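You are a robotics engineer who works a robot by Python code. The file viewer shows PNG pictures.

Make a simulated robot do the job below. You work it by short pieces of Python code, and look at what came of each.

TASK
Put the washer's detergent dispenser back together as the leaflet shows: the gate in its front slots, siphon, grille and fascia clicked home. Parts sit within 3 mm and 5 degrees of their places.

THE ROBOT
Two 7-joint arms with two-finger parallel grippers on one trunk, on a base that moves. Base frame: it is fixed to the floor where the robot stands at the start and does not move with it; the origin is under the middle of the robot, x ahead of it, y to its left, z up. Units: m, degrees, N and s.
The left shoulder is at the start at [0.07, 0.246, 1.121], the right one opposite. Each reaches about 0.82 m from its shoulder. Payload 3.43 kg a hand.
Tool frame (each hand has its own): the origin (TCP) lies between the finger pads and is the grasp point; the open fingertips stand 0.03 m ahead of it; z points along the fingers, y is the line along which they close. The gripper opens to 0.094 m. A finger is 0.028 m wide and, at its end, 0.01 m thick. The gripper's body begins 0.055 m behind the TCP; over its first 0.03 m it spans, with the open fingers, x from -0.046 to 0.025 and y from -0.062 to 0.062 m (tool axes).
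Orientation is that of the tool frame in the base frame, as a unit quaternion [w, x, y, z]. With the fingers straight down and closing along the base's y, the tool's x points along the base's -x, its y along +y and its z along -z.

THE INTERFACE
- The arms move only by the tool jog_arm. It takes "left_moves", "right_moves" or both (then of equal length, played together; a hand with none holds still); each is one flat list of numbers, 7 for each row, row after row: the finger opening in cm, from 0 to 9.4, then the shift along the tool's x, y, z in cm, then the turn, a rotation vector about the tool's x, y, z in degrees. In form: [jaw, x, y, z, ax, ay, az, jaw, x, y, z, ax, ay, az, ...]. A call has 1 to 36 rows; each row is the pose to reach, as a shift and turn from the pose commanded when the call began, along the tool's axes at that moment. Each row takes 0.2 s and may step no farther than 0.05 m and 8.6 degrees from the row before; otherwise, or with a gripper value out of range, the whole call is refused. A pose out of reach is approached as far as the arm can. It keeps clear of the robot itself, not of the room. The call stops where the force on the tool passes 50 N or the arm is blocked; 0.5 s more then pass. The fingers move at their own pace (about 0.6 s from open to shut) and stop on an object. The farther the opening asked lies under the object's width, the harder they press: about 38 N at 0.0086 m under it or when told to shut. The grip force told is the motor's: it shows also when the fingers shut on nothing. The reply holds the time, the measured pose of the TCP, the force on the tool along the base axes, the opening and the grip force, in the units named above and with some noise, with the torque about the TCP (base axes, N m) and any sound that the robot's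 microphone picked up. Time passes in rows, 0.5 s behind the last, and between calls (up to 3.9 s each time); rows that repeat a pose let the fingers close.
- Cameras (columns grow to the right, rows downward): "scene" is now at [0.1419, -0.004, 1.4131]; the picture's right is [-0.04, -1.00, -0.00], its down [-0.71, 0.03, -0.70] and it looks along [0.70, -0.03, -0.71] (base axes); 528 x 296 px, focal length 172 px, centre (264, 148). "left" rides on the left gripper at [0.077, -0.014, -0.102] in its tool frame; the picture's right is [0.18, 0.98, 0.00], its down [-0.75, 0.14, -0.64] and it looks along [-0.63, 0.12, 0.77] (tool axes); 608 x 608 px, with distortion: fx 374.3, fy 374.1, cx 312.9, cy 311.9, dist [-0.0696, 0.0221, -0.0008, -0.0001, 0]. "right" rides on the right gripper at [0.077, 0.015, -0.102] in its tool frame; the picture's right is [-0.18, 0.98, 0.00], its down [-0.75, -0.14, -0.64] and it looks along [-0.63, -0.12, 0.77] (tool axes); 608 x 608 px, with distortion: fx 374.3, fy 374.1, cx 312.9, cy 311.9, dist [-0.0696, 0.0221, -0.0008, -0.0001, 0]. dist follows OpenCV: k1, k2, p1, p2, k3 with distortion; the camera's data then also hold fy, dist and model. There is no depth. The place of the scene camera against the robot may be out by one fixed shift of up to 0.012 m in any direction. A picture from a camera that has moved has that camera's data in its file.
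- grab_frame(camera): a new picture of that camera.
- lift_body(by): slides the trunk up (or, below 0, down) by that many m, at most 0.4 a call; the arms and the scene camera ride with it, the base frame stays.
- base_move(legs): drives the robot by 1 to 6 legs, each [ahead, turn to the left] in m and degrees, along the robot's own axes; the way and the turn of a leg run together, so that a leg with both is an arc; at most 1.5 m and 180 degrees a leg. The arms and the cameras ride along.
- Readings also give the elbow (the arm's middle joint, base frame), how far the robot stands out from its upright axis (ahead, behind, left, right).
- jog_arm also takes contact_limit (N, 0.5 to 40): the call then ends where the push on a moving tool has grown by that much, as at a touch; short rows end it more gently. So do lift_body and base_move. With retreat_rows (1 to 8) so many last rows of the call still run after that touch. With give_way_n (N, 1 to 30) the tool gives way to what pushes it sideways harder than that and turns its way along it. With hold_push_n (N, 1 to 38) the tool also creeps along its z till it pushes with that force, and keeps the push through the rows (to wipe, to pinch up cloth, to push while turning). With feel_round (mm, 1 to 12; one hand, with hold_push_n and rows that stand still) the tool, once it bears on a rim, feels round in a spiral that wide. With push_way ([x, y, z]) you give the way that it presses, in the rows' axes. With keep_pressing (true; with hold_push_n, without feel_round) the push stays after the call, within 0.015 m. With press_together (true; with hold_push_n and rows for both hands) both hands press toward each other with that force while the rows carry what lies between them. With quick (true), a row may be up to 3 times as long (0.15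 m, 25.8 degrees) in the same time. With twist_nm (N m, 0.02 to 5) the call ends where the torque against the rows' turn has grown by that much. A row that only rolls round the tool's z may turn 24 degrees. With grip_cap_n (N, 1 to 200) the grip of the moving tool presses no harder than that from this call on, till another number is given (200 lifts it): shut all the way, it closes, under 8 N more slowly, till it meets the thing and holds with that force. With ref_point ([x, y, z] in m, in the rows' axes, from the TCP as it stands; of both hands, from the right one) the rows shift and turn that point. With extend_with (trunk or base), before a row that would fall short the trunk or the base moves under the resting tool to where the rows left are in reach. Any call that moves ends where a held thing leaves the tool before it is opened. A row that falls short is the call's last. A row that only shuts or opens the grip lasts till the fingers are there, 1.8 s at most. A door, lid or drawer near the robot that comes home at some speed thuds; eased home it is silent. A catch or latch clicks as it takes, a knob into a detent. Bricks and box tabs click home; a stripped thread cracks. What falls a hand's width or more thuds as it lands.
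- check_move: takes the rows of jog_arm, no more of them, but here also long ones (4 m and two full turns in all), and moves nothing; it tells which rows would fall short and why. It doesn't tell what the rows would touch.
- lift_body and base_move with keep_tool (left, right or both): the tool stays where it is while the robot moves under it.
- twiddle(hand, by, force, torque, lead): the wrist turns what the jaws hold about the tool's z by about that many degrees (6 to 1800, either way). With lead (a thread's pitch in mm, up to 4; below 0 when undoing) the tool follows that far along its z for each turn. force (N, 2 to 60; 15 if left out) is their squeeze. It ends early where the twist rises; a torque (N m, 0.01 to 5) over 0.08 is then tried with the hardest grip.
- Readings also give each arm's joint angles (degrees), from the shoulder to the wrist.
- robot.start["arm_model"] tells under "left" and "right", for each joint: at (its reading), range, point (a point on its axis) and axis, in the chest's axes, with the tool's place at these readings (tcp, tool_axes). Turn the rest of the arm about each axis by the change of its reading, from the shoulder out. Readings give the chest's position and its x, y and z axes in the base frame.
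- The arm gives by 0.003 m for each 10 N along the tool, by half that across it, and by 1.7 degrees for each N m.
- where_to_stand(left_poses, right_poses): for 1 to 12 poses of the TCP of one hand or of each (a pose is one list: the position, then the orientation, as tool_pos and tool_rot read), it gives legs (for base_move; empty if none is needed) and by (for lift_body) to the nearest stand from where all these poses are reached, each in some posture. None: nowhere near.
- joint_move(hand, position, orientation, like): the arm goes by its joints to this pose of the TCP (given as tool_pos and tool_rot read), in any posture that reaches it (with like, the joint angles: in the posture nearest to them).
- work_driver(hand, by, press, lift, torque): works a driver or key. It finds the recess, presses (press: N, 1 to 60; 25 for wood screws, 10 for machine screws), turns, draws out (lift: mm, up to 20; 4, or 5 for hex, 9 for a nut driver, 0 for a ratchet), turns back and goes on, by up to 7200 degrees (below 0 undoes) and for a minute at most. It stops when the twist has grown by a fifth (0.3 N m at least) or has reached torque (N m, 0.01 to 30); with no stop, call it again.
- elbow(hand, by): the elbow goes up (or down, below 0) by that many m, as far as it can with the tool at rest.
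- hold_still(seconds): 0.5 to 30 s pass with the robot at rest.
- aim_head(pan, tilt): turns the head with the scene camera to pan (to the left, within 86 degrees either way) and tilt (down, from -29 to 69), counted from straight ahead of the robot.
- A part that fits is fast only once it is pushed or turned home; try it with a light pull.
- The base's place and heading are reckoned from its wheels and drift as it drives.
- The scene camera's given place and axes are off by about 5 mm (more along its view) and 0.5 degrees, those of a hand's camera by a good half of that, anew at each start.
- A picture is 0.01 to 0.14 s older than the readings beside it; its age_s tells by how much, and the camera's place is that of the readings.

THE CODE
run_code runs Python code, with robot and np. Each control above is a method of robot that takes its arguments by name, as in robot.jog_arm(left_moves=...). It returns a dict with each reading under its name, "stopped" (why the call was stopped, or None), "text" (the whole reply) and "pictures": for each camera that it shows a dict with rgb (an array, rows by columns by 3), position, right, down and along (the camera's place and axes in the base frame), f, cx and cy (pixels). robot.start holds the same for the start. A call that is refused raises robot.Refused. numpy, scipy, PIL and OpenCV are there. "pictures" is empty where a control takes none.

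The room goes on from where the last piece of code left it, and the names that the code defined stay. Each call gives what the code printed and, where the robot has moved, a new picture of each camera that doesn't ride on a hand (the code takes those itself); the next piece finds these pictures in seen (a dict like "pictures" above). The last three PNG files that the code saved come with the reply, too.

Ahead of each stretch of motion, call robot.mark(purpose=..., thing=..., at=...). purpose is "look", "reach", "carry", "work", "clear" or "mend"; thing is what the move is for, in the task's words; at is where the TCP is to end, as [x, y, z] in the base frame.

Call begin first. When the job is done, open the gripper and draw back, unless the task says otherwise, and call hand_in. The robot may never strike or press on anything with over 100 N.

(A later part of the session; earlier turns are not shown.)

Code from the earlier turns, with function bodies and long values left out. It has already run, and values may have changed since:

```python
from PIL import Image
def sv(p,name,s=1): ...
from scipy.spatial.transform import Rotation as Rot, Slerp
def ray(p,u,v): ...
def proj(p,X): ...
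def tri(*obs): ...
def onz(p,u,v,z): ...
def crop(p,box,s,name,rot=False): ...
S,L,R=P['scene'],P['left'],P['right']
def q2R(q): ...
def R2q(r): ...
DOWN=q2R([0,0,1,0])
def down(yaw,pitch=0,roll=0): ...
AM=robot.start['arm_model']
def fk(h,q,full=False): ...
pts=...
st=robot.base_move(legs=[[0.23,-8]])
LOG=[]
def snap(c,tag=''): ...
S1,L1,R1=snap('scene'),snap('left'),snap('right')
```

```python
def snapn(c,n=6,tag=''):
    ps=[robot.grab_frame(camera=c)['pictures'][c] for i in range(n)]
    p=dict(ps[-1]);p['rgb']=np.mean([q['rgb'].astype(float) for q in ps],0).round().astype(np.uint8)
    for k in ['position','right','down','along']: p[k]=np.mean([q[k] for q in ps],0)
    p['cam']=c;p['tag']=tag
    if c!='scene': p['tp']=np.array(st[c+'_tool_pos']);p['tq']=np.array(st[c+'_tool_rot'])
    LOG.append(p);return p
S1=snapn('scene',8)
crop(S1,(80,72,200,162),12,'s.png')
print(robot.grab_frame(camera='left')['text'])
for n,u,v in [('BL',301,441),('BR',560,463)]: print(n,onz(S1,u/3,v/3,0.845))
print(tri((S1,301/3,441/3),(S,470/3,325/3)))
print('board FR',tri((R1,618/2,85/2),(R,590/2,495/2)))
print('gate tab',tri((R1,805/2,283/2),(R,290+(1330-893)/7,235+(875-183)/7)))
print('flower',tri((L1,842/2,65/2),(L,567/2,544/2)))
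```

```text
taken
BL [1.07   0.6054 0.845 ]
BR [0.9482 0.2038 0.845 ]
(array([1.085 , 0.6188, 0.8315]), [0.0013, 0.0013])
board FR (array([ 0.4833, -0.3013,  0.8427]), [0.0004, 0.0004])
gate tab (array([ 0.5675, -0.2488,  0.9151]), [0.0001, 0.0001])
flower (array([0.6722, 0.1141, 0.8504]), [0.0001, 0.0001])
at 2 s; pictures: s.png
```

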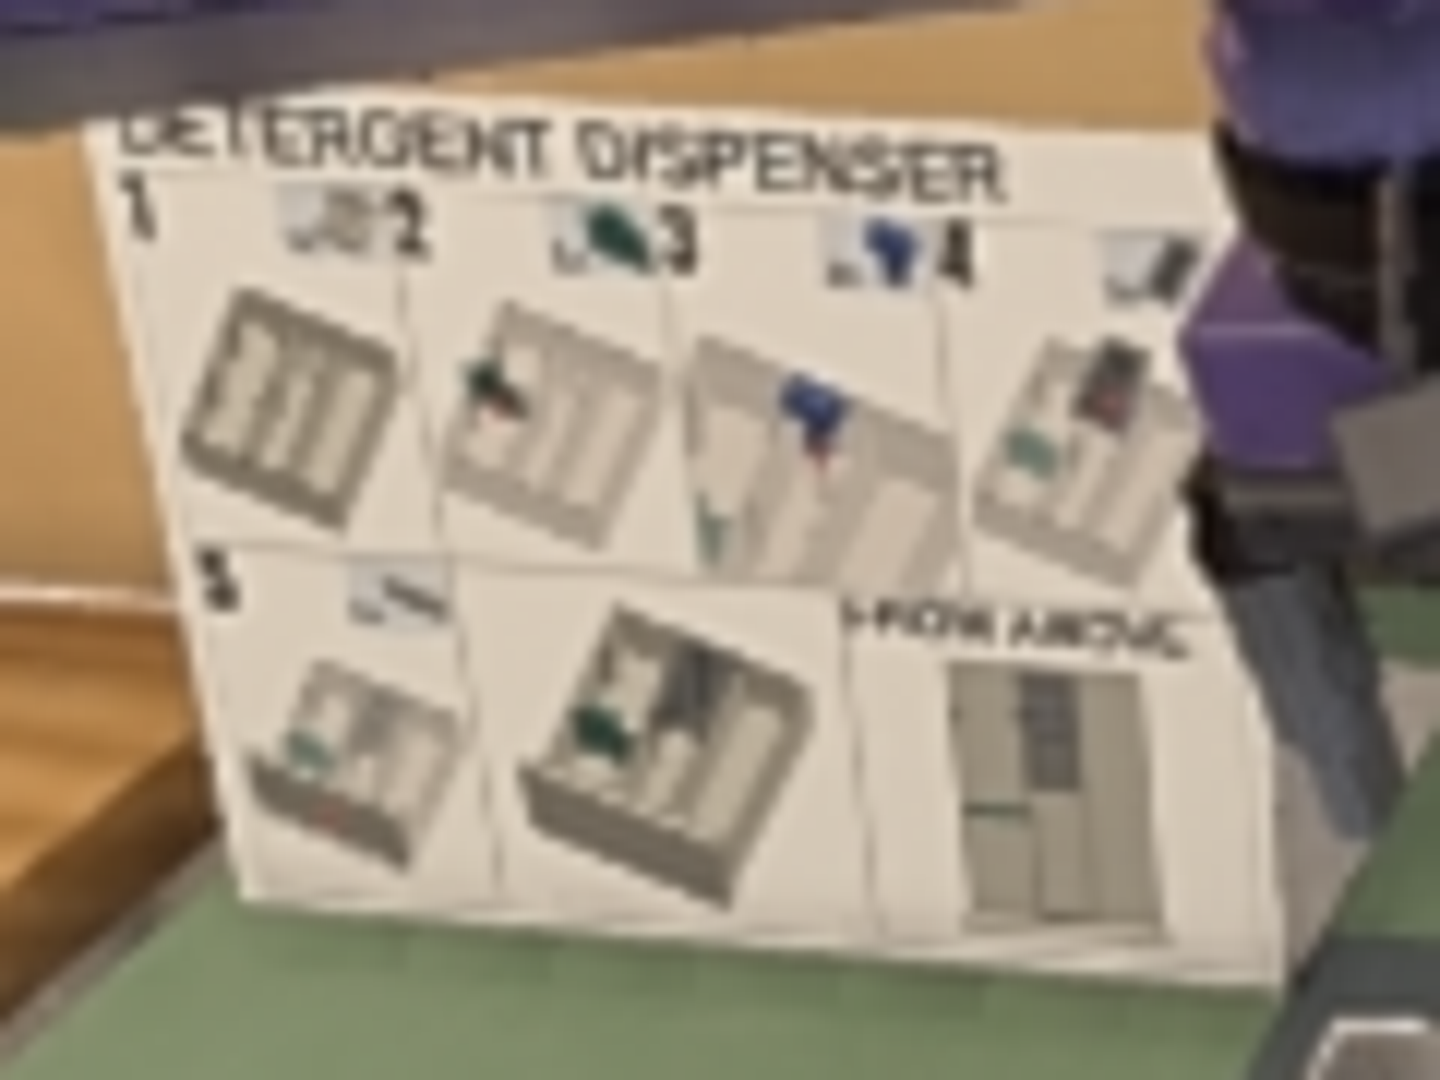

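```python
from scipy.interpolate import CubicSpline, PchipInterpolator
def cur(h): return np.array(st[h+'_tool_pos']),q2R(st[h+'_tool_rot'])
JAW={'left':9.4,'right':9.4}
def path(h,wps,v=0.04,w=7.5,n=None,start=None,rad=0.03):
    """wps: list of (pos,rot,jaw); returns rows; corners rounded, eased ends"""
    p0,r0=start if start is not None else cur(h)
    Ps=[p0]+[np.array(x[0],float) for x in wps];Rs=[r0]+[x[1] for x in wps];Js=[JAW[h]]+[x[2] for x in wps]
    c=[max(np.linalg.norm(Ps[i+1]-Ps[i])/v,np.degrees((Rs[i].inv()*Rs[i+1]).magnitude())/w,0.05) for i in range(len(wps))]
    T=np.r_[0,np.cumsum(c)];sl=Slerp(T,Rot.concatenate(Rs));Ps=np.array(Ps)
    def lin(t): return np.array([np.interp(t,T,Ps[:,k]) for k in range(3)])
    def pos(t):
        for i in range(1,len(T)-1):
            la=np.linalg.norm(Ps[i]-Ps[i-1])+1e-9;lb=np.linalg.norm(Ps[i+1]-Ps[i])+1e-9
            a=c[i-1]*min(0.5,rad/la);b=c[i]*min(0.5,rad/lb)
            if T[i]-a<t<T[i]+b:
                s=(t-T[i]+a)/(a+b);return (1-s)**2*lin(T[i]-a)+2*s*(1-s)*Ps[i]+s*s*lin(T[i]+b)
        return lin(t)
    N=n or int(np.ceil(T[-1]+1.6))
    sp=np.ones(N)
    if N>=4: sp[0]=sp[-1]=0.4;sp[1]=sp[-2]=0.8
    ts=np.minimum(np.cumsum(sp)/sp.sum()*T[-1],T[-1]);rows=[]
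    for t in ts:
        rows.append([float(np.interp(t,T,Js))]+list(r0.inv().apply(pos(t)-p0)*100)+list((r0.inv()*sl(t)).as_rotvec(degrees=True)))
    return np.array(rows)
def flat(r): return [round(float(x),4) for x in np.array(r).ravel()]
def brief(s,hs=('left','right')):
    print('t',s.get('t'),'stopped',s['stopped'])
    for l in s['text'].split('\n'):
        k=l.split(':')[0]
        if k in ('t','trunk travel left (down, up)','robot x, y, heading','stands out','chest axes','head pan, tilt'): continue
        if k.startswith('left_') and 'left' not in hs: continue
        if k.startswith('right_') and 'right' not in hs: continue
        print(l)
def jog(left=None,right=None,**kw):
    global st
    a={}
    if left is not None: a['left_moves']=flat(left)
    if right is not None: a['right_moves']=flat(right)
    st=robot.jog_arm(**a,**kw)
    if left is not None: JAW['left']=float(left[-1][0])
    if right is not None: JAW['right']=float(right[-1][0])
    brief(st,[k[:-6] for k in a]);return st
def camrel(p):
    r=q2R(p['tq']);return r.inv().apply(p['position']-p['tp']),np.array([r.inv().apply(p[k]) for k in ['right','down','along']])
CR={'left':camrel(L1),'right':camrel(R1)};print(CR)
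def vcam(h,pos,rot):
    p={k:v for k,v in L1.items() if k!='rgb'};t,A=CR[h]
    p['position']=pos+rot.apply(t);p['right'],p['down'],p['along']=rot.apply(A);return p
def lookpose(h,cpos,target,uv,up=(0,0,1)):
    t,A=CR[h];p=vcam(h,np.zeros(3),Rot.identity());_,d=ray(p,*uv)
    D=np.array(target)-cpos;D/=np.linalg.norm(D)
    r,_=Rot.align_vectors([D,up],[d,A[1]],weights=[1000,1])
    return np.array(cpos)-r.apply(t),r
print('TL',tri((S1,80+88/12,72+120/12),(S1,80+88/12,72+120/12),(S,463/3,175/3)))
BL=np.array([1.075,0.61,0.84]);BR=np.array([0.953,0.206,0.84]);up=np.array([0.957*0.07,-0.29*0.07,0.29])
cor=np.array([BL,BR,BR+up,BL+up]);print(proj(S1,cor)*3)
lp,lr=lookpose('left',np.array([0.66,0.36,1.13]),cor.mean(0),(345,175))
print(lp,R2q(lr),proj(vcam('left',lp,lr),cor))
rows=path('left',[(lp,lr,9.4)]);print(len(rows));print(robot.check_move(left_moves=flat(rows))['text'])
```

```text
{'left': (array([ 0.07684958, -0.01501635, -0.10094484]), array([[ 1.85774263e-01,  9.82596420e-01,  6.31036336e-04],
       [-7.52587586e-01,  1.42771361e-01, -6.42822132e-01],
       [-6.31769291e-01,  1.18826372e-01,  7.65924981e-01]])), 'right': (array([ 0.07736957,  0.01560477, -0.10215841]), array([[-1.86476011e-01,  9.82413638e-01, -8.66319000e-04],
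       [-7.51963645e-01, -1.43295910e-01, -6.43590777e-01],
       [-6.32348279e-01, -1.19440326e-01,  7.65376112e-01]]))}
TL (array([1.2648, 0.6035, 1.0653]), [0.0032, 0.0032, 0.0064])
[[301.50524979 441.3683229 ]
 [560.01890068 463.07424111]
 [506.83307661 256.72523056]
 [187.88307764 239.99782705]]
[0.78762365 0.36196396 1.12456333] [0.4186492467100102, 0.07940433007003608, 0.9037064823054718, 0.04174151931039157] [[523.17005764  64.86227358]
 [121.93803435 -39.1455102 ]
 [129.42744238 313.27992222]
 [483.76904204 313.41929512]]
11
every row is in reach
at 2 s; pictures: scene
```

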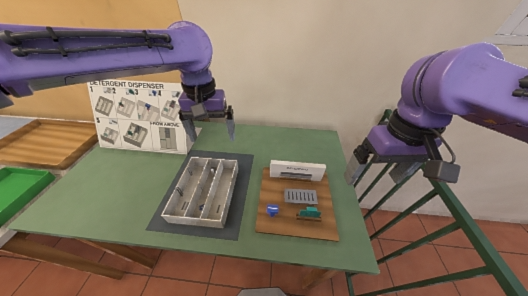

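```python
from scipy.optimize import least_squares
f=lambda x:(proj(S1,BL+np.array([0.957*x[0],-0.29*x[0],x[1]]))[0]-np.array([87.2,82]))
x=least_squares(f,[0.1,0.25]).x;print(x)
up=np.array([0.957*x[0],-0.29*x[0],x[1]]);cor=np.array([BL,BR,BR+up,BL+up])
lp,lr=lookpose('left',np.array([0.74,0.39,1.16]),cor.mean(0),(335,165))
print(lp,R2q(lr),proj(vcam('left',lp,lr),cor))
rows=path('left',[(lp,lr,9.4)]);print(len(rows));t=robot.check_move(left_moves=flat(rows))['text'];print(t)
if 'every row' in t:
    robot.mark(purpose='look',thing='leaflet',at=list(lp))
    jog(left=rows)
    L2=snapn('left',6)
    crop(L2,(80,0,580,340),3,'l.png',True)
```

```text
[0.14509436 0.24820348]
[0.8654345  0.38184459 1.1371771 ] [0.35721300425594293, 0.11696855367305398, 0.9265006730778143, 0.017712420174403838] [[554.90148101  44.92623811]
 [ 92.54625131 -67.50665007]
 [114.77241196 290.92531651]
 [479.47689153 308.25085101]]
11
every row is in reach
t 4.8 stopped None
left_tool_pos: [0.8636, 0.3812, 1.1394]
left_tool_rot: [0.359, 0.116, 0.926, 0.017]
left_wrist_force: [0.5, 0.1, 0.0]
left_moment: [0.01, 0.01, 0.01]
left_width: 0.0942
left_gripper_force: 0.0
left_joint angles: [151.0, 79.5, 47.9, 96.3, -69.2, -79.2, 31.8]
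left_elbow: [0.432, 0.4855, 1.1763]
left joints allow a turn about the tool's z of: [200.0, -140.0]
chest position: [0.2346, -0.0157, 1.1211]
at 5 s; pictures: scene, l.png
```

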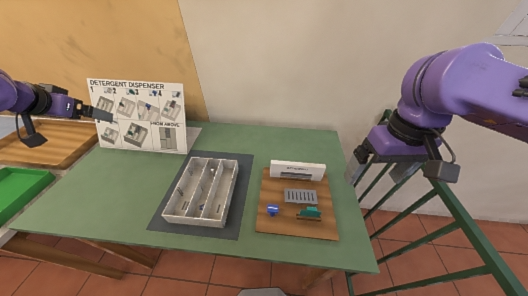

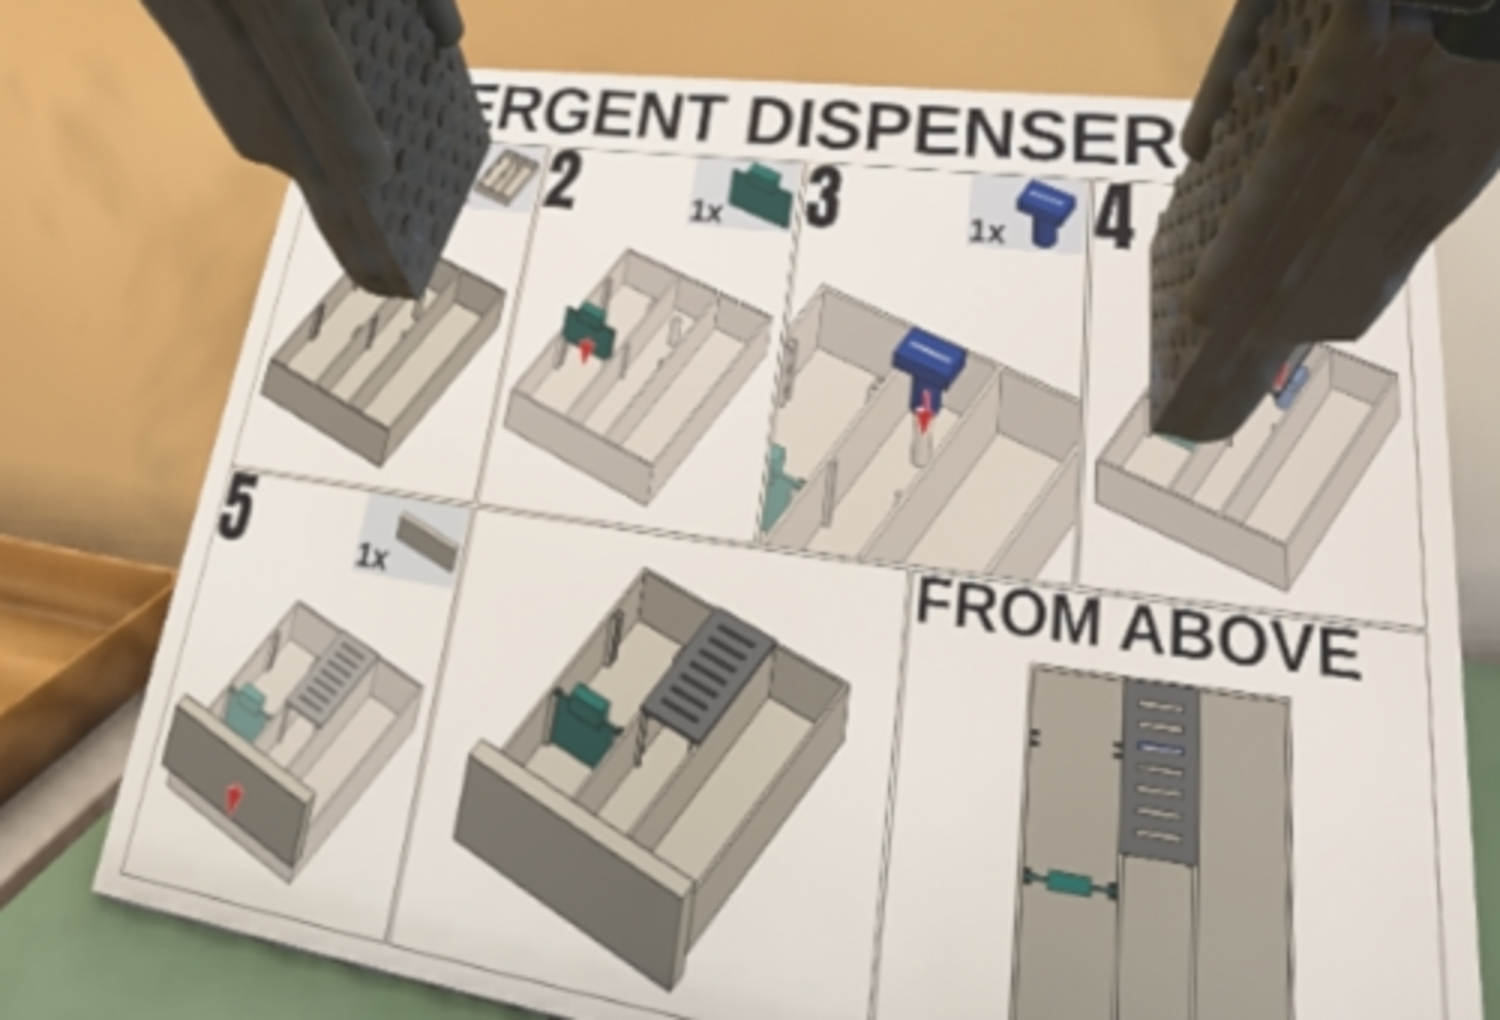

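```python
crop(L2,(280,0,545,190),6,'l.png',True)
crop(L2,(130,0,260,130),9,'r.png',True)
crop(L2,(210,140,430,300),7,'s.png',True)
```

```text
at 5 s; pictures: l.png, r.png, s.png
```

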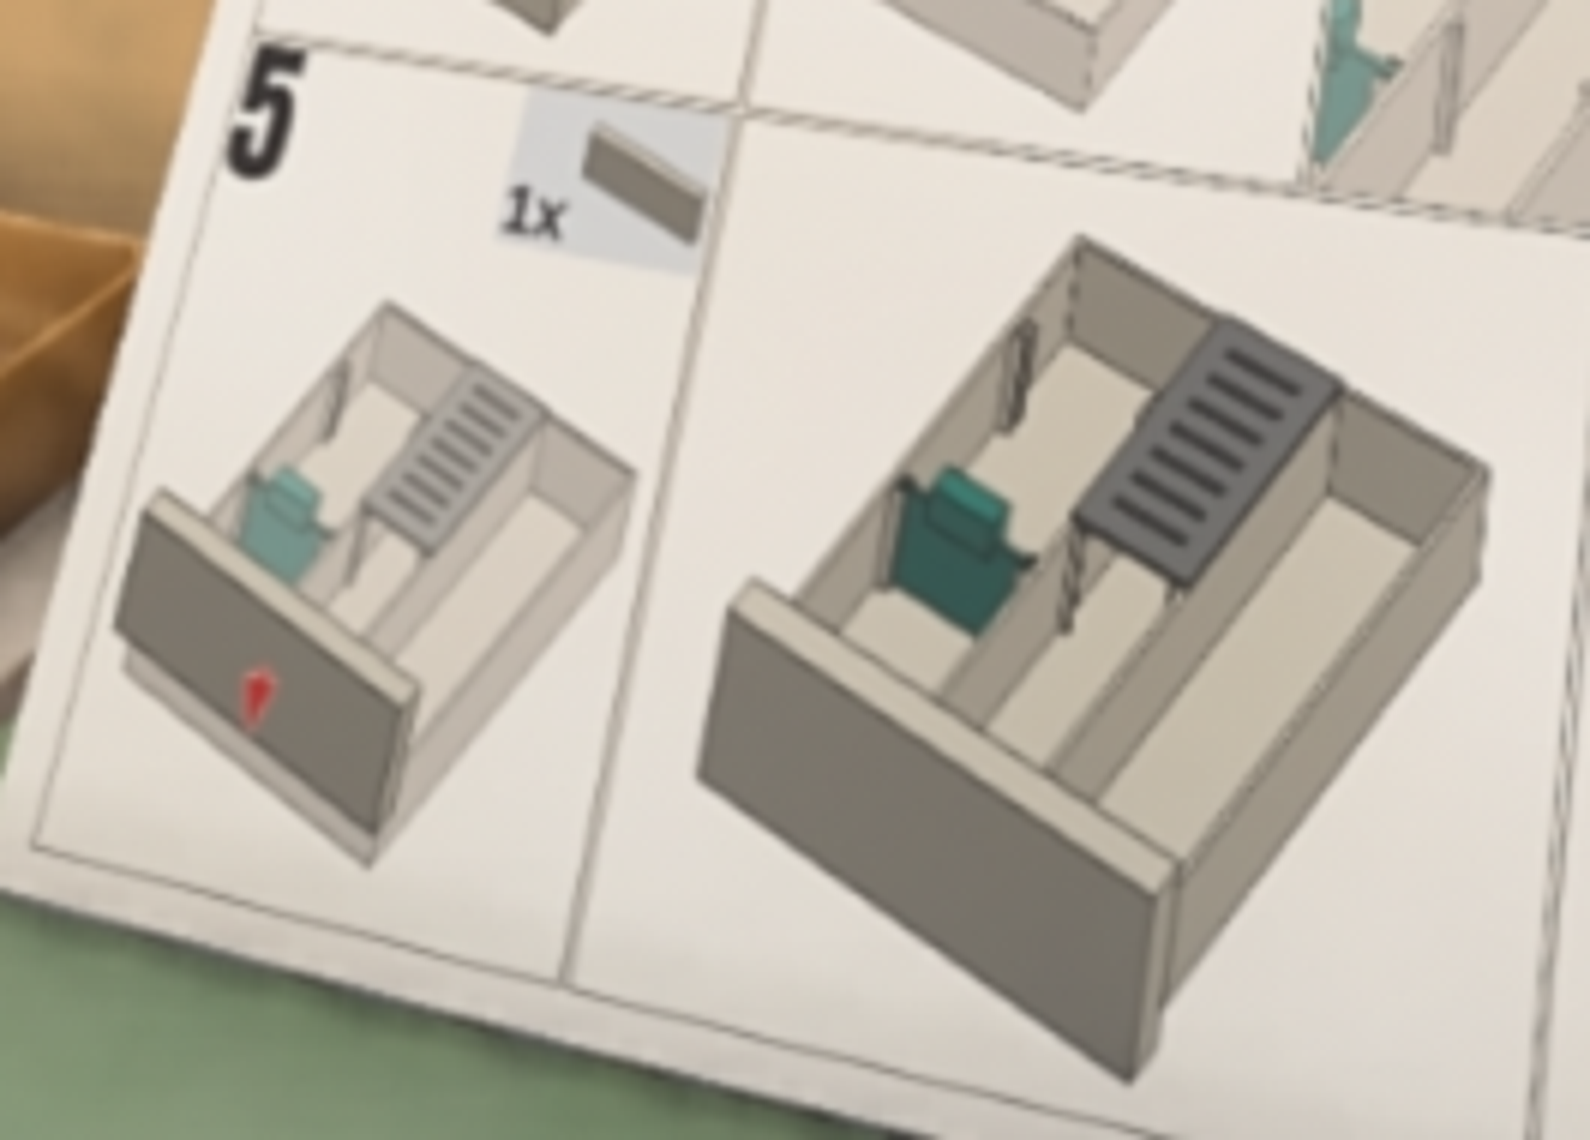

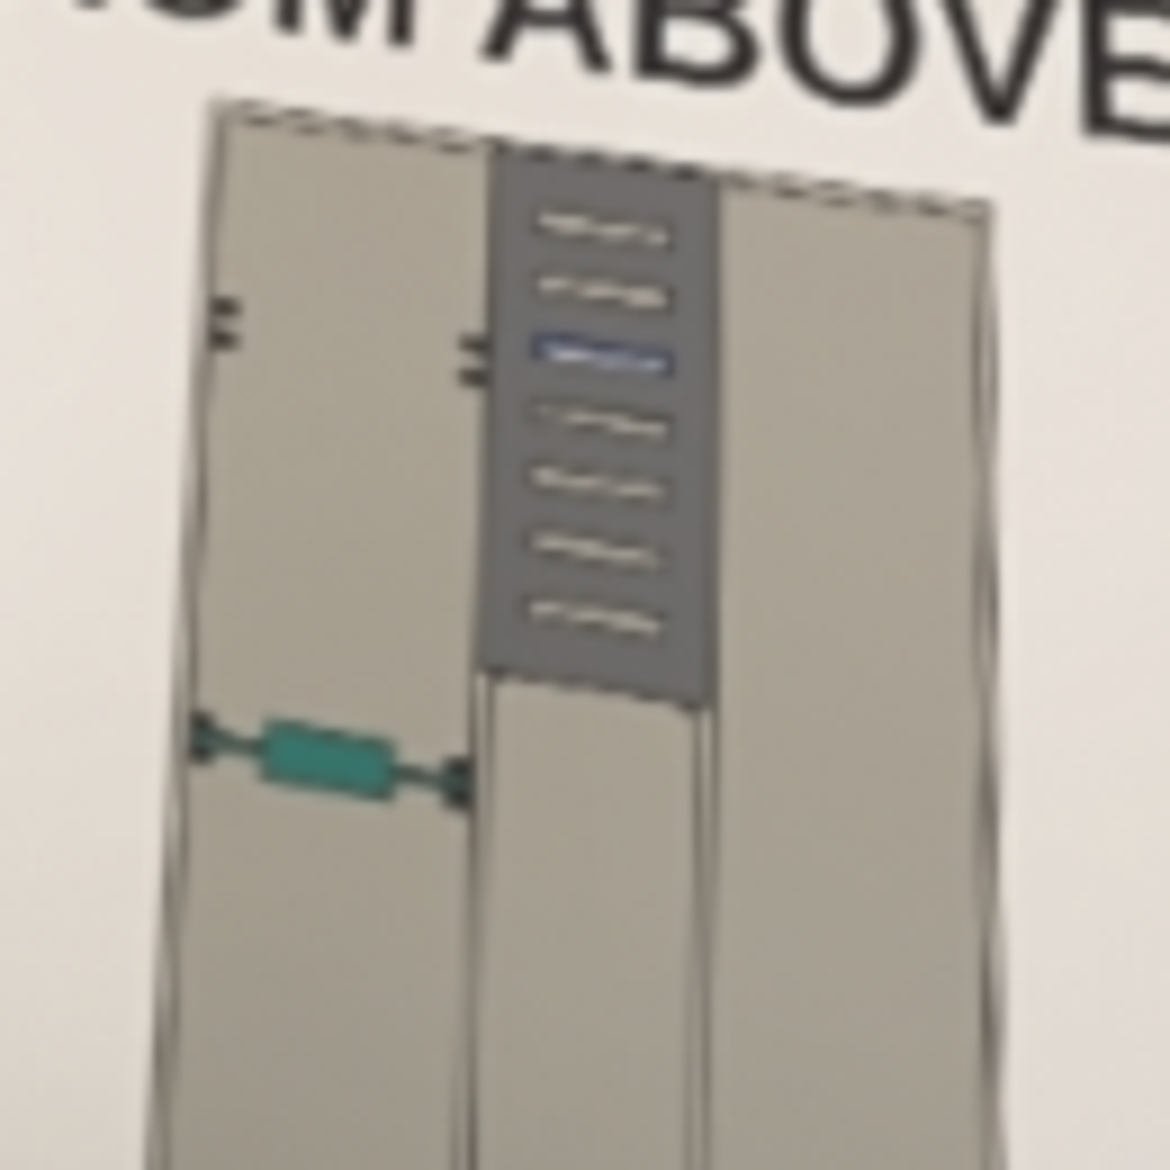

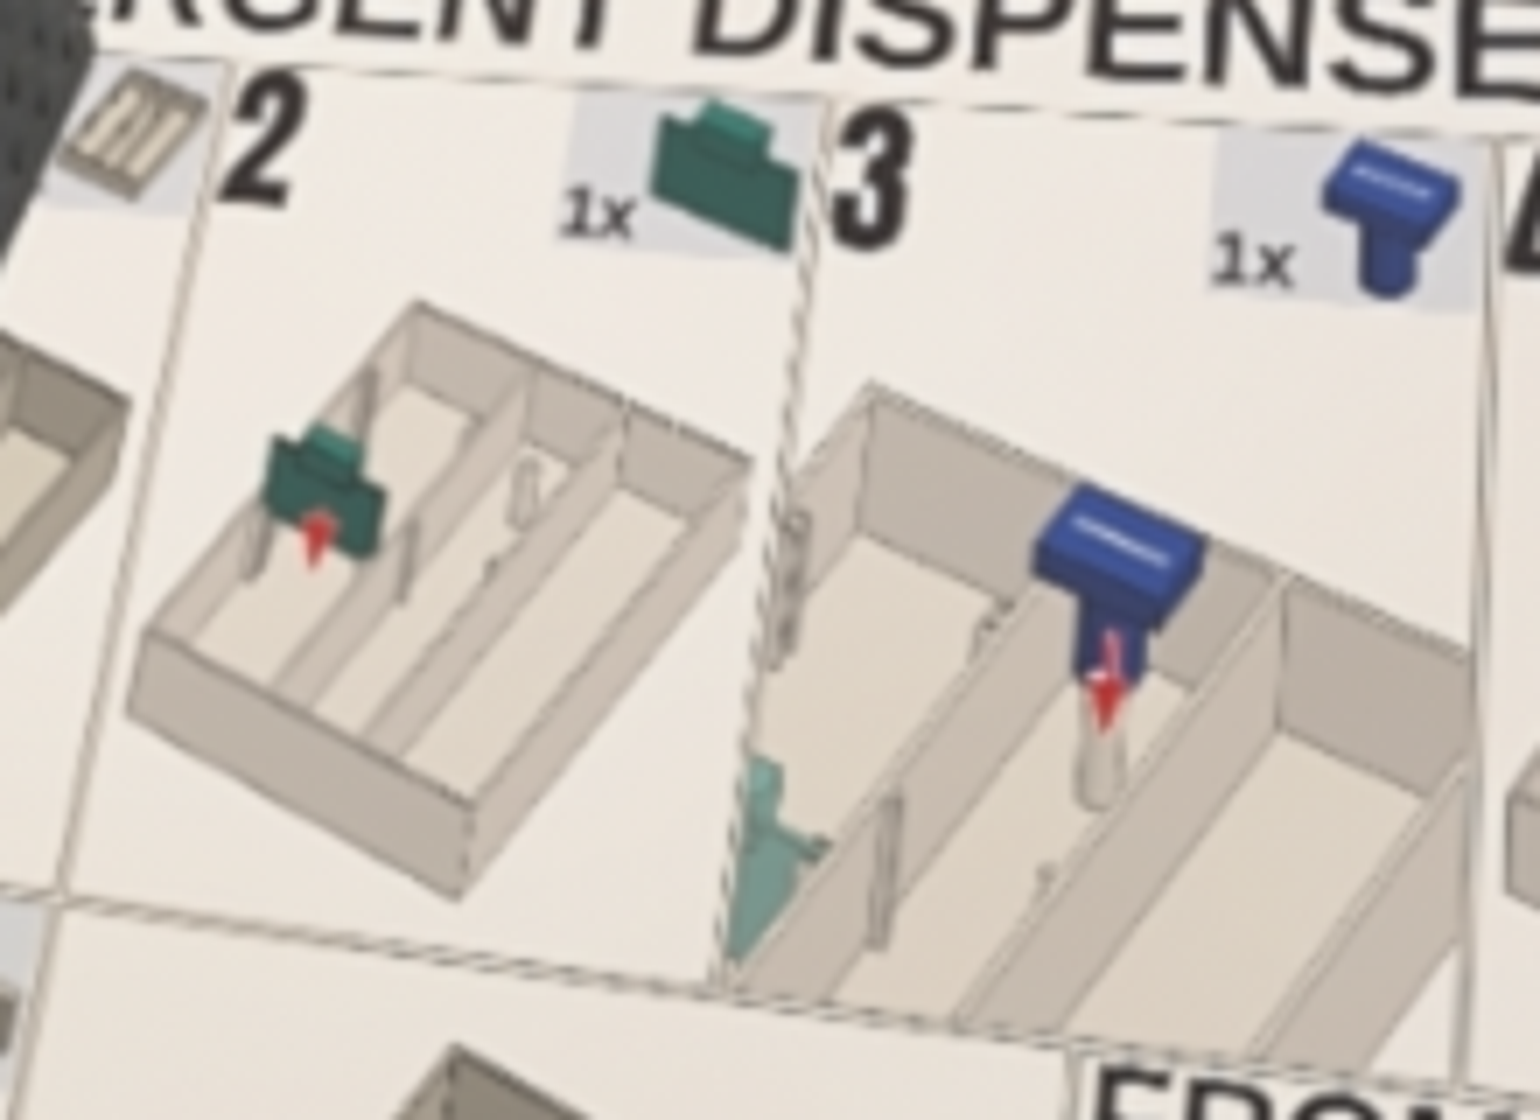

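```python
from PIL import ImageDraw
def zoom(p,box,s,name,lines=(),pts=(),gain=None,step=10):
    a=p['rgb']
    if gain: a=np.clip((a.astype(float)-gain[0])*255/(gain[1]-gain[0]),0,255).astype(np.uint8)
    im=Image.fromarray(a).crop(box);im=im.resize((im.width*s,im.height*s),Image.BICUBIC);d=ImageDraw.Draw(im)
    T=lambda uv:((uv[0]+.5-box[0])*s,(uv[1]+.5-box[1])*s)
    for u in range((box[0]//step+1)*step,box[2],step):
        x=T((u,0))[0];d.line([x,0,x,8],fill='yellow');d.text((x-8,9),str(u),fill='yellow')
    for v in range((box[1]//step+1)*step,box[3],step):
        y=T((0,v))[1];d.line([0,y,8,y],fill='yellow');d.text((10,y-5),str(v),fill='yellow')
    for ln in lines:
        A,B=ln[:2];uv=proj(p,np.linspace(A,B,12));d.line([T(q) for q in uv],fill=ln[2] if len(ln)>2 else 'red')
    for X in pts:
        x,y=T(proj(p,X)[0]);d.line([x-5,y,x+5,y],fill='lime');d.line([x,y-5,x,y+5],fill='lime')
    im.save(name)
def Z(box,s): return lambda x,y:(box[0]+x/s-.5,box[1]+y/s-.5)
ps=[robot.grab_frame(camera='left')['pictures']['left'] for i in range(6)]
print(np.array([q['position'] for q in ps]),np.array([q['along'] for q in ps]))
R2=snapn('right',6);S2=snapn('scene',6)
print(R2['position'],R1['position'],S2['position'],S1['position'])
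zoom(L1,(240,80,540,290),5,'l.png');zoom(R2,(320,90,600,320),5,'r.png');zoom(S2,(140,140,350,250),7,'s.png')
```

```text
[[0.7355 0.3905 1.1615]
 [0.7355 0.3905 1.1615]
 [0.7355 0.3905 1.1615]
 [0.7355 0.3905 1.1615]
 [0.7355 0.3905 1.1615]
 [0.7355 0.3905 1.1615]] [[ 0.9881 -0.0685 -0.138 ]
 [ 0.9881 -0.0685 -0.138 ]
 [ 0.9881 -0.0685 -0.138 ]
 [ 0.9881 -0.0685 -0.138 ]
 [ 0.9881 -0.0685 -0.138 ]
 [ 0.9881 -0.0685 -0.138 ]]
[ 0.4599 -0.2907  1.2342] [ 0.4619 -0.2912  1.2337] [ 0.3743 -0.0407  1.4132] [ 0.376  -0.0416  1.4129]
at 5 s; pictures: l.png, r.png, s.png
```

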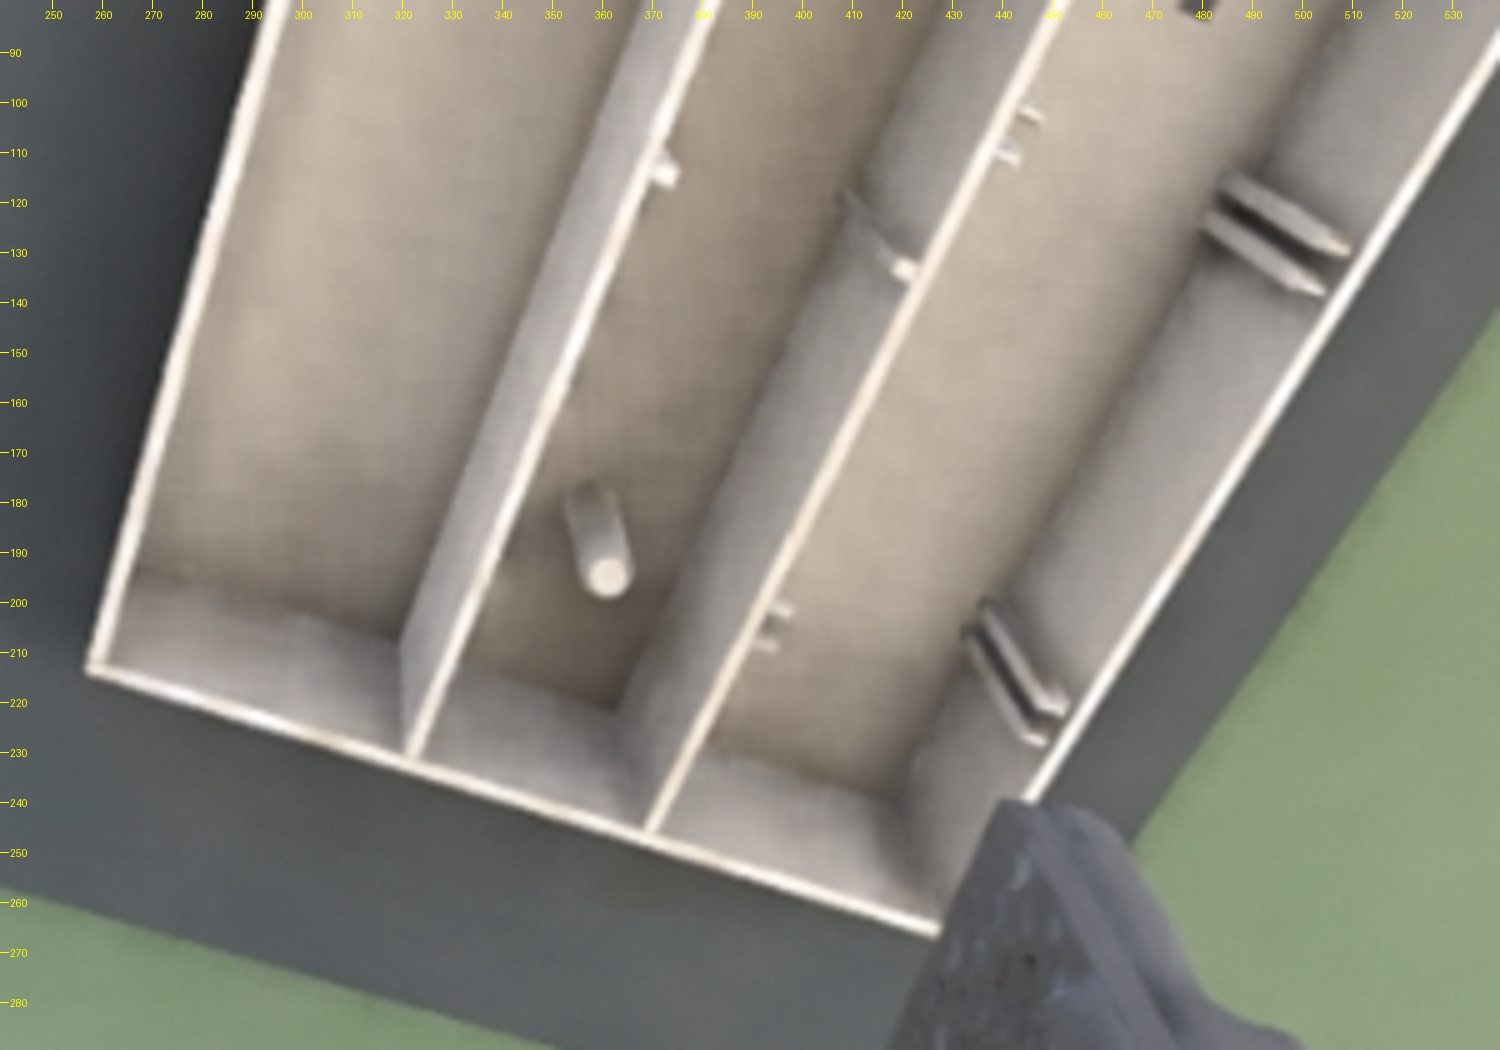

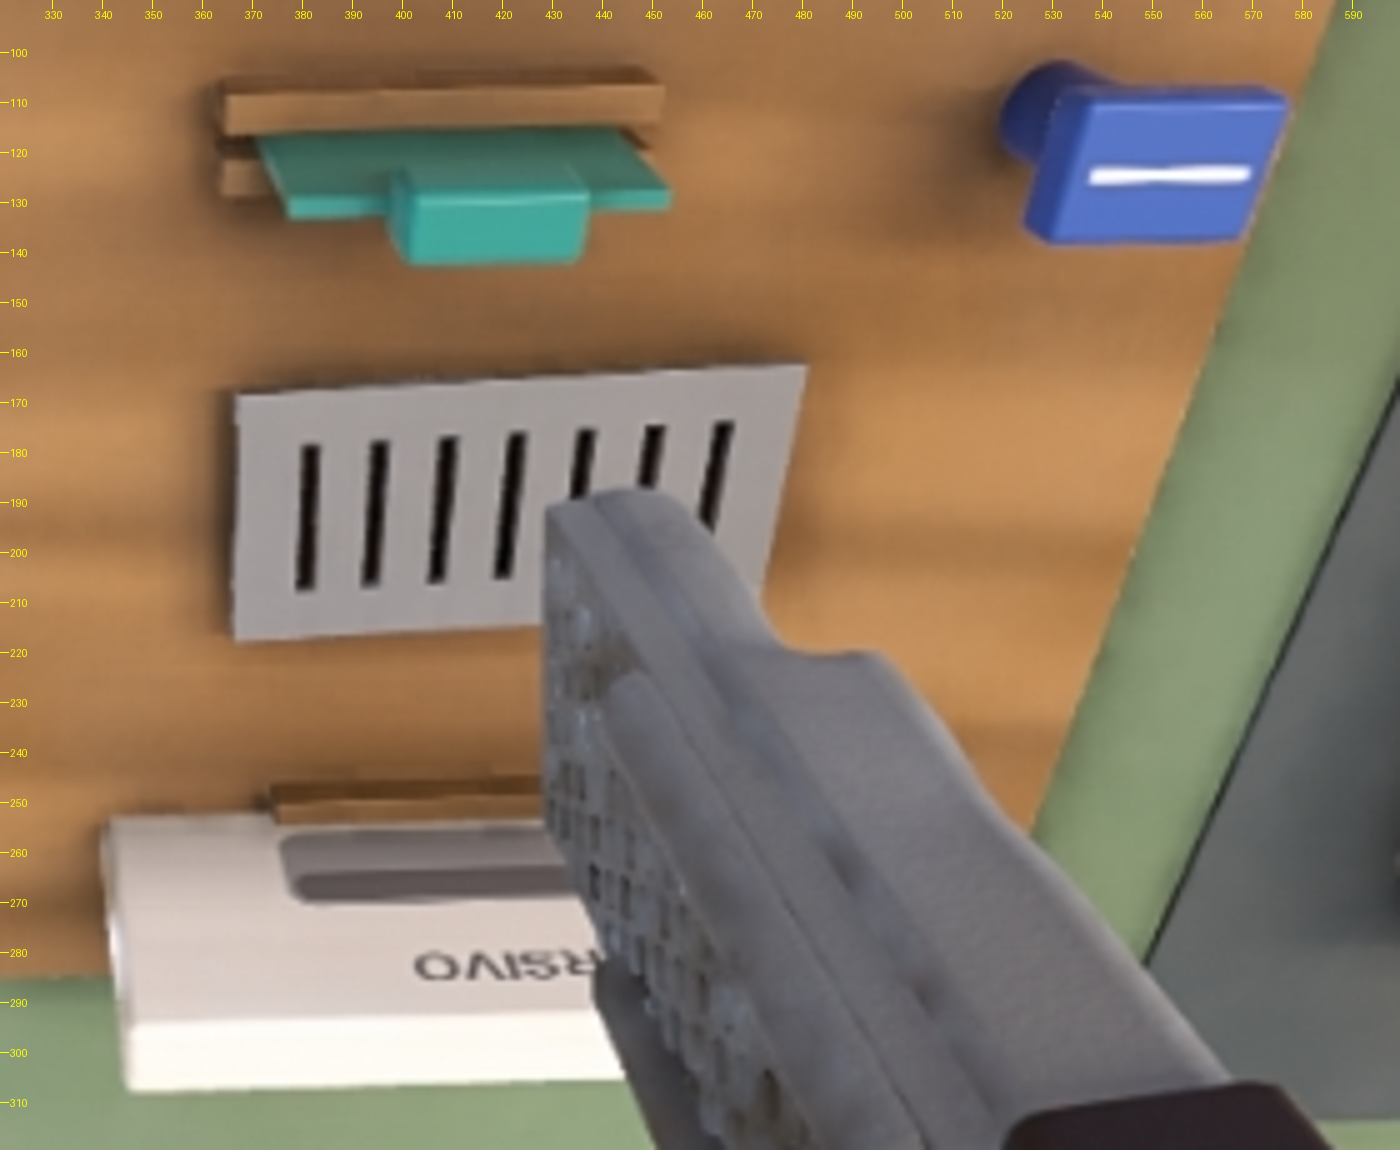

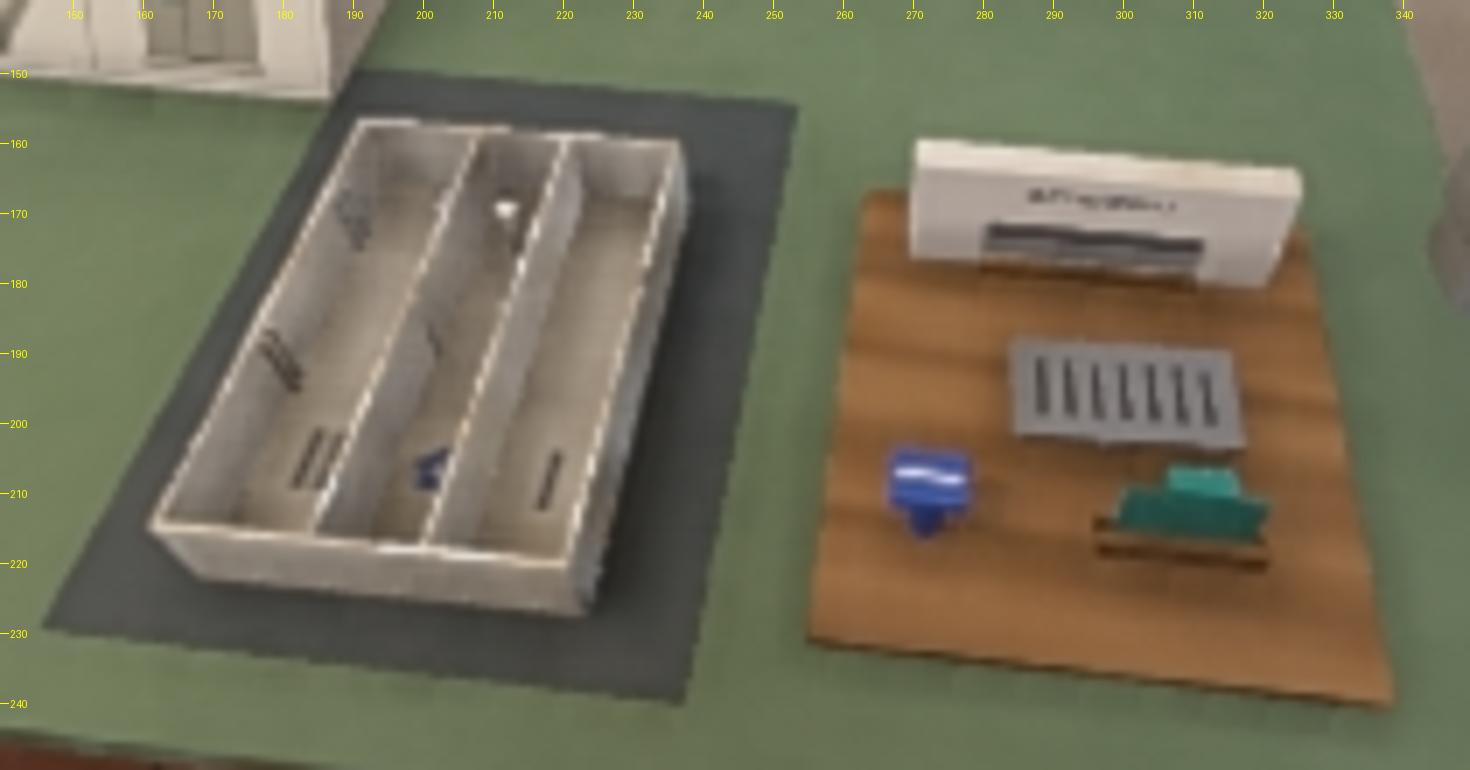

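```python
zl=Z((240,80),5);zr=Z((320,90),5);zs=Z((140,140),7)
l0=lambda x,y:(160+(1440-x)/6-.5,180+(1200-y)/6-.5)
r0=lambda x,y:(290+(1330-x)/7-.5,235+(875-y)/7-.5)
l0b=lambda x,y:((840-x)/6-.5,140+(1260-y)/6-.5)
print('rib R',tri((L1,*zl(665,175)),(L,*l0(946,305))))
print('rib L',tri((L1,*zl(904,269)),(L,*l0(743,231))))
print('post',tri((L1,*zl(608,577)),(S2,*zs(506,209))))
print('BRcorner',tri((L1,*zl(94,666)),(S2,*zs(676,145))))
zt=0.897
for n,a in [('BR',(94,666)),('D1',(409,763)),('D2',(648,834)),('Rw',(280,0)),('D1f',(712,0)),('D2f',(1060,0)),('Lw',(1500,45)),('Lw2',(1030,798)),('slotR1',(1030,115)),('slotR2',(1008,160))]:
    print(n,onz(L1,*zl(*a),zt))
for n,a in [('FL',(115,533)),('FR',(1072,942)),('D2',(450,672)),('D1',(715,787))]: print(n,onz(L,*l0(*a),zt))
print('gate plate top R',tri((R2,*zr(289,208)),(R,*r0(1003,270))))
print('gate plate top L',tri((R2,*zr(670,198)),(R,*r0(633,245))))
print('gate tab FR',tri((R2,*zr(413,198)),(R,*r0(893,228))))
print('gate tab FL',tri((R2,*zr(590,192)),(R,*r0(720,216))))
print('gate tab BL',tri((R2,*zr(581,262)),(R,*r0(734,177))))
print('gate tab BR',tri((R2,*zr(408,266)),(R,*r0(900,187))))
print('stand FR top',tri((R2,*zr(225,95)),(R,*r0(1046,450))))
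print('grille FL',tri((R2,*zr(808,365)),(R,*r0(486,203))),tri((R2,*zr(808,365)),(L,*l0b(672,848))))
print('grille FR',tri((R2,*zr(237,396)),(R,*r0(1058,231))))
print('grille BR',tri((R2,*zr(234,641)),(S2,*zs(1233,352))))
print('siphon',tri((R2,*zr(1169,176)),(L,*l0b(530,876))))
print('board FL',tri((R2,1214/2,69/2),(L,271/2,305/2)))
print('fascia TR',tri((R2,*zr(130,1025)),(S2,*zs(1301,194))))
print('fascia TL',tri((L1,185/2,294/2),(S2,*zs(917,165))))
```

```text
rib R (array([0.7272, 0.0747, 0.9008]), [0.0, 0.0])
rib L (array([0.7393, 0.1164, 0.9014]), [0.0004, 0.0004])
post (array([0.7931, 0.0756, 0.9042]), [0.0024, 0.0024])
BRcorner (array([ 0.8049, -0.0159,  0.9236]), [0.0015, 0.0015])
BR [ 0.8183 -0.0209  0.897 ]
D1 [0.8362 0.04   0.897 ]
D2 [0.8498 0.089  0.897 ]
Rw [0.7059 0.0125 0.897 ]
D1f [0.7026 0.079  0.897 ]
D2f [0.6993 0.133  0.897 ]
Lw [0.7007 0.2048 0.897 ]
Lw2 [0.8377 0.1646 0.897 ]
slotR1 [0.7157 0.1325 0.897 ]
slotR2 [0.7225 0.1306 0.897 ]
FL [0.6455 0.2212 0.897 ]
FR [0.5947 0.0451 0.897 ]
D2 [0.6272 0.1543 0.897 ]
D1 [0.6128 0.1056 0.897 ]
gate plate top R (array([ 0.5543, -0.2655,  0.9034]), [0.0002, 0.0002])
gate plate top L (array([ 0.5727, -0.2042,  0.9021]), [0.0001, 0.0001])
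gate tab FR (array([ 0.5551, -0.2477,  0.9168]), [0.0002, 0.0002])
gate tab FL (array([ 0.563 , -0.2202,  0.9167]), [0.0001, 0.0001])
gate tab BL (array([ 0.5743, -0.2228,  0.9139]), [0.0002, 0.0002])
gate tab BR (array([ 0.5659, -0.2501,  0.9148]), [0.0001, 0.0001])
stand FR top (array([ 0.542 , -0.2696,  0.8686]), [0.0001, 0.0001])
grille FL (array([ 0.6254, -0.1719,  0.8638]), [0.0006, 0.0006]) (array([ 0.631 , -0.169 ,  0.8587]), [0.0028, 0.0028])
grille FR (array([ 0.5966, -0.2802,  0.8646]), [0.0001, 0.0001])
grille BR (array([ 0.6665, -0.2933,  0.8421]), [0.0068, 0.0068])
siphon (array([ 0.6008, -0.118 ,  0.8944]), [0.0029, 0.0029])
board FL (array([ 0.5574, -0.052 ,  0.844 ]), [0.0028, 0.0028])
fascia TR (array([ 0.7191, -0.3381,  0.9023]), [0.0062, 0.0062])
fascia TL (array([ 0.7464, -0.133 ,  0.9488]), [0.0002, 0.0002])
at 5 s; pictures: none, as the robot has not moved
```

```python
YAW=-16.2
lw=[([0.755,0.165,1.06],down(YAW-90),9.4)]
rl=path('left',lw);rr=path('right',[([0.50,-0.41,1.13],down(60,-22),9.4)],n=len(rl))
t=robot.check_move(left_moves=flat(rl),right_moves=flat(rr))['text'];print(len(rl),t)
if 'every row' in t:
    robot.mark(purpose='reach',thing='gate',at=[0.565,-0.235,0.935])
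    jog(left=rl,right=rr)
    L3=snapn('left',4);R3=snapn('right',4)
    sv(L3,'l.png',2);sv(R3,'r.png',2)
```

```text
15 every row is in reach
t 8.4 stopped None
left_tool_pos: [0.755, 0.1678, 1.0575]
left_tool_rot: [0.001, 0.801, 0.598, -0.001]
left_wrist_force: [-1.1, 0.3, -0.2]
left_moment: [0.0, -0.01, 0.05]
left_width: 0.0942
left_gripper_force: 0.0
left_joint angles: [136.8, 51.1, 52.8, 102.5, -29.9, -104.4, -24.3]
left_elbow: [0.5164, 0.4047, 1.2528]
right_tool_pos: [0.4999, -0.4089, 1.1301]
right_tool_rot: [0.165, -0.49, 0.851, 0.093]
right_wrist_force: [-0.5, -1.0, 0.5]
right_moment: [0.0, -0.01, -0.02]
right_width: 0.0943
right_gripper_force: 0.0
right_joint angles: [148.9, 101.5, 72.5, 126.9, -3.8, -141.1, 26.7]
right_elbow: [0.2208, -0.5543, 1.093]
left joints allow a turn about the tool's z of: [190.0, -260.0]
right joints allow a turn about the tool's z of: [150.0, -200.0]
chest position: [0.2346, -0.0157, 1.1214]
at 8 s; pictures: scene, l.png, r.png
```

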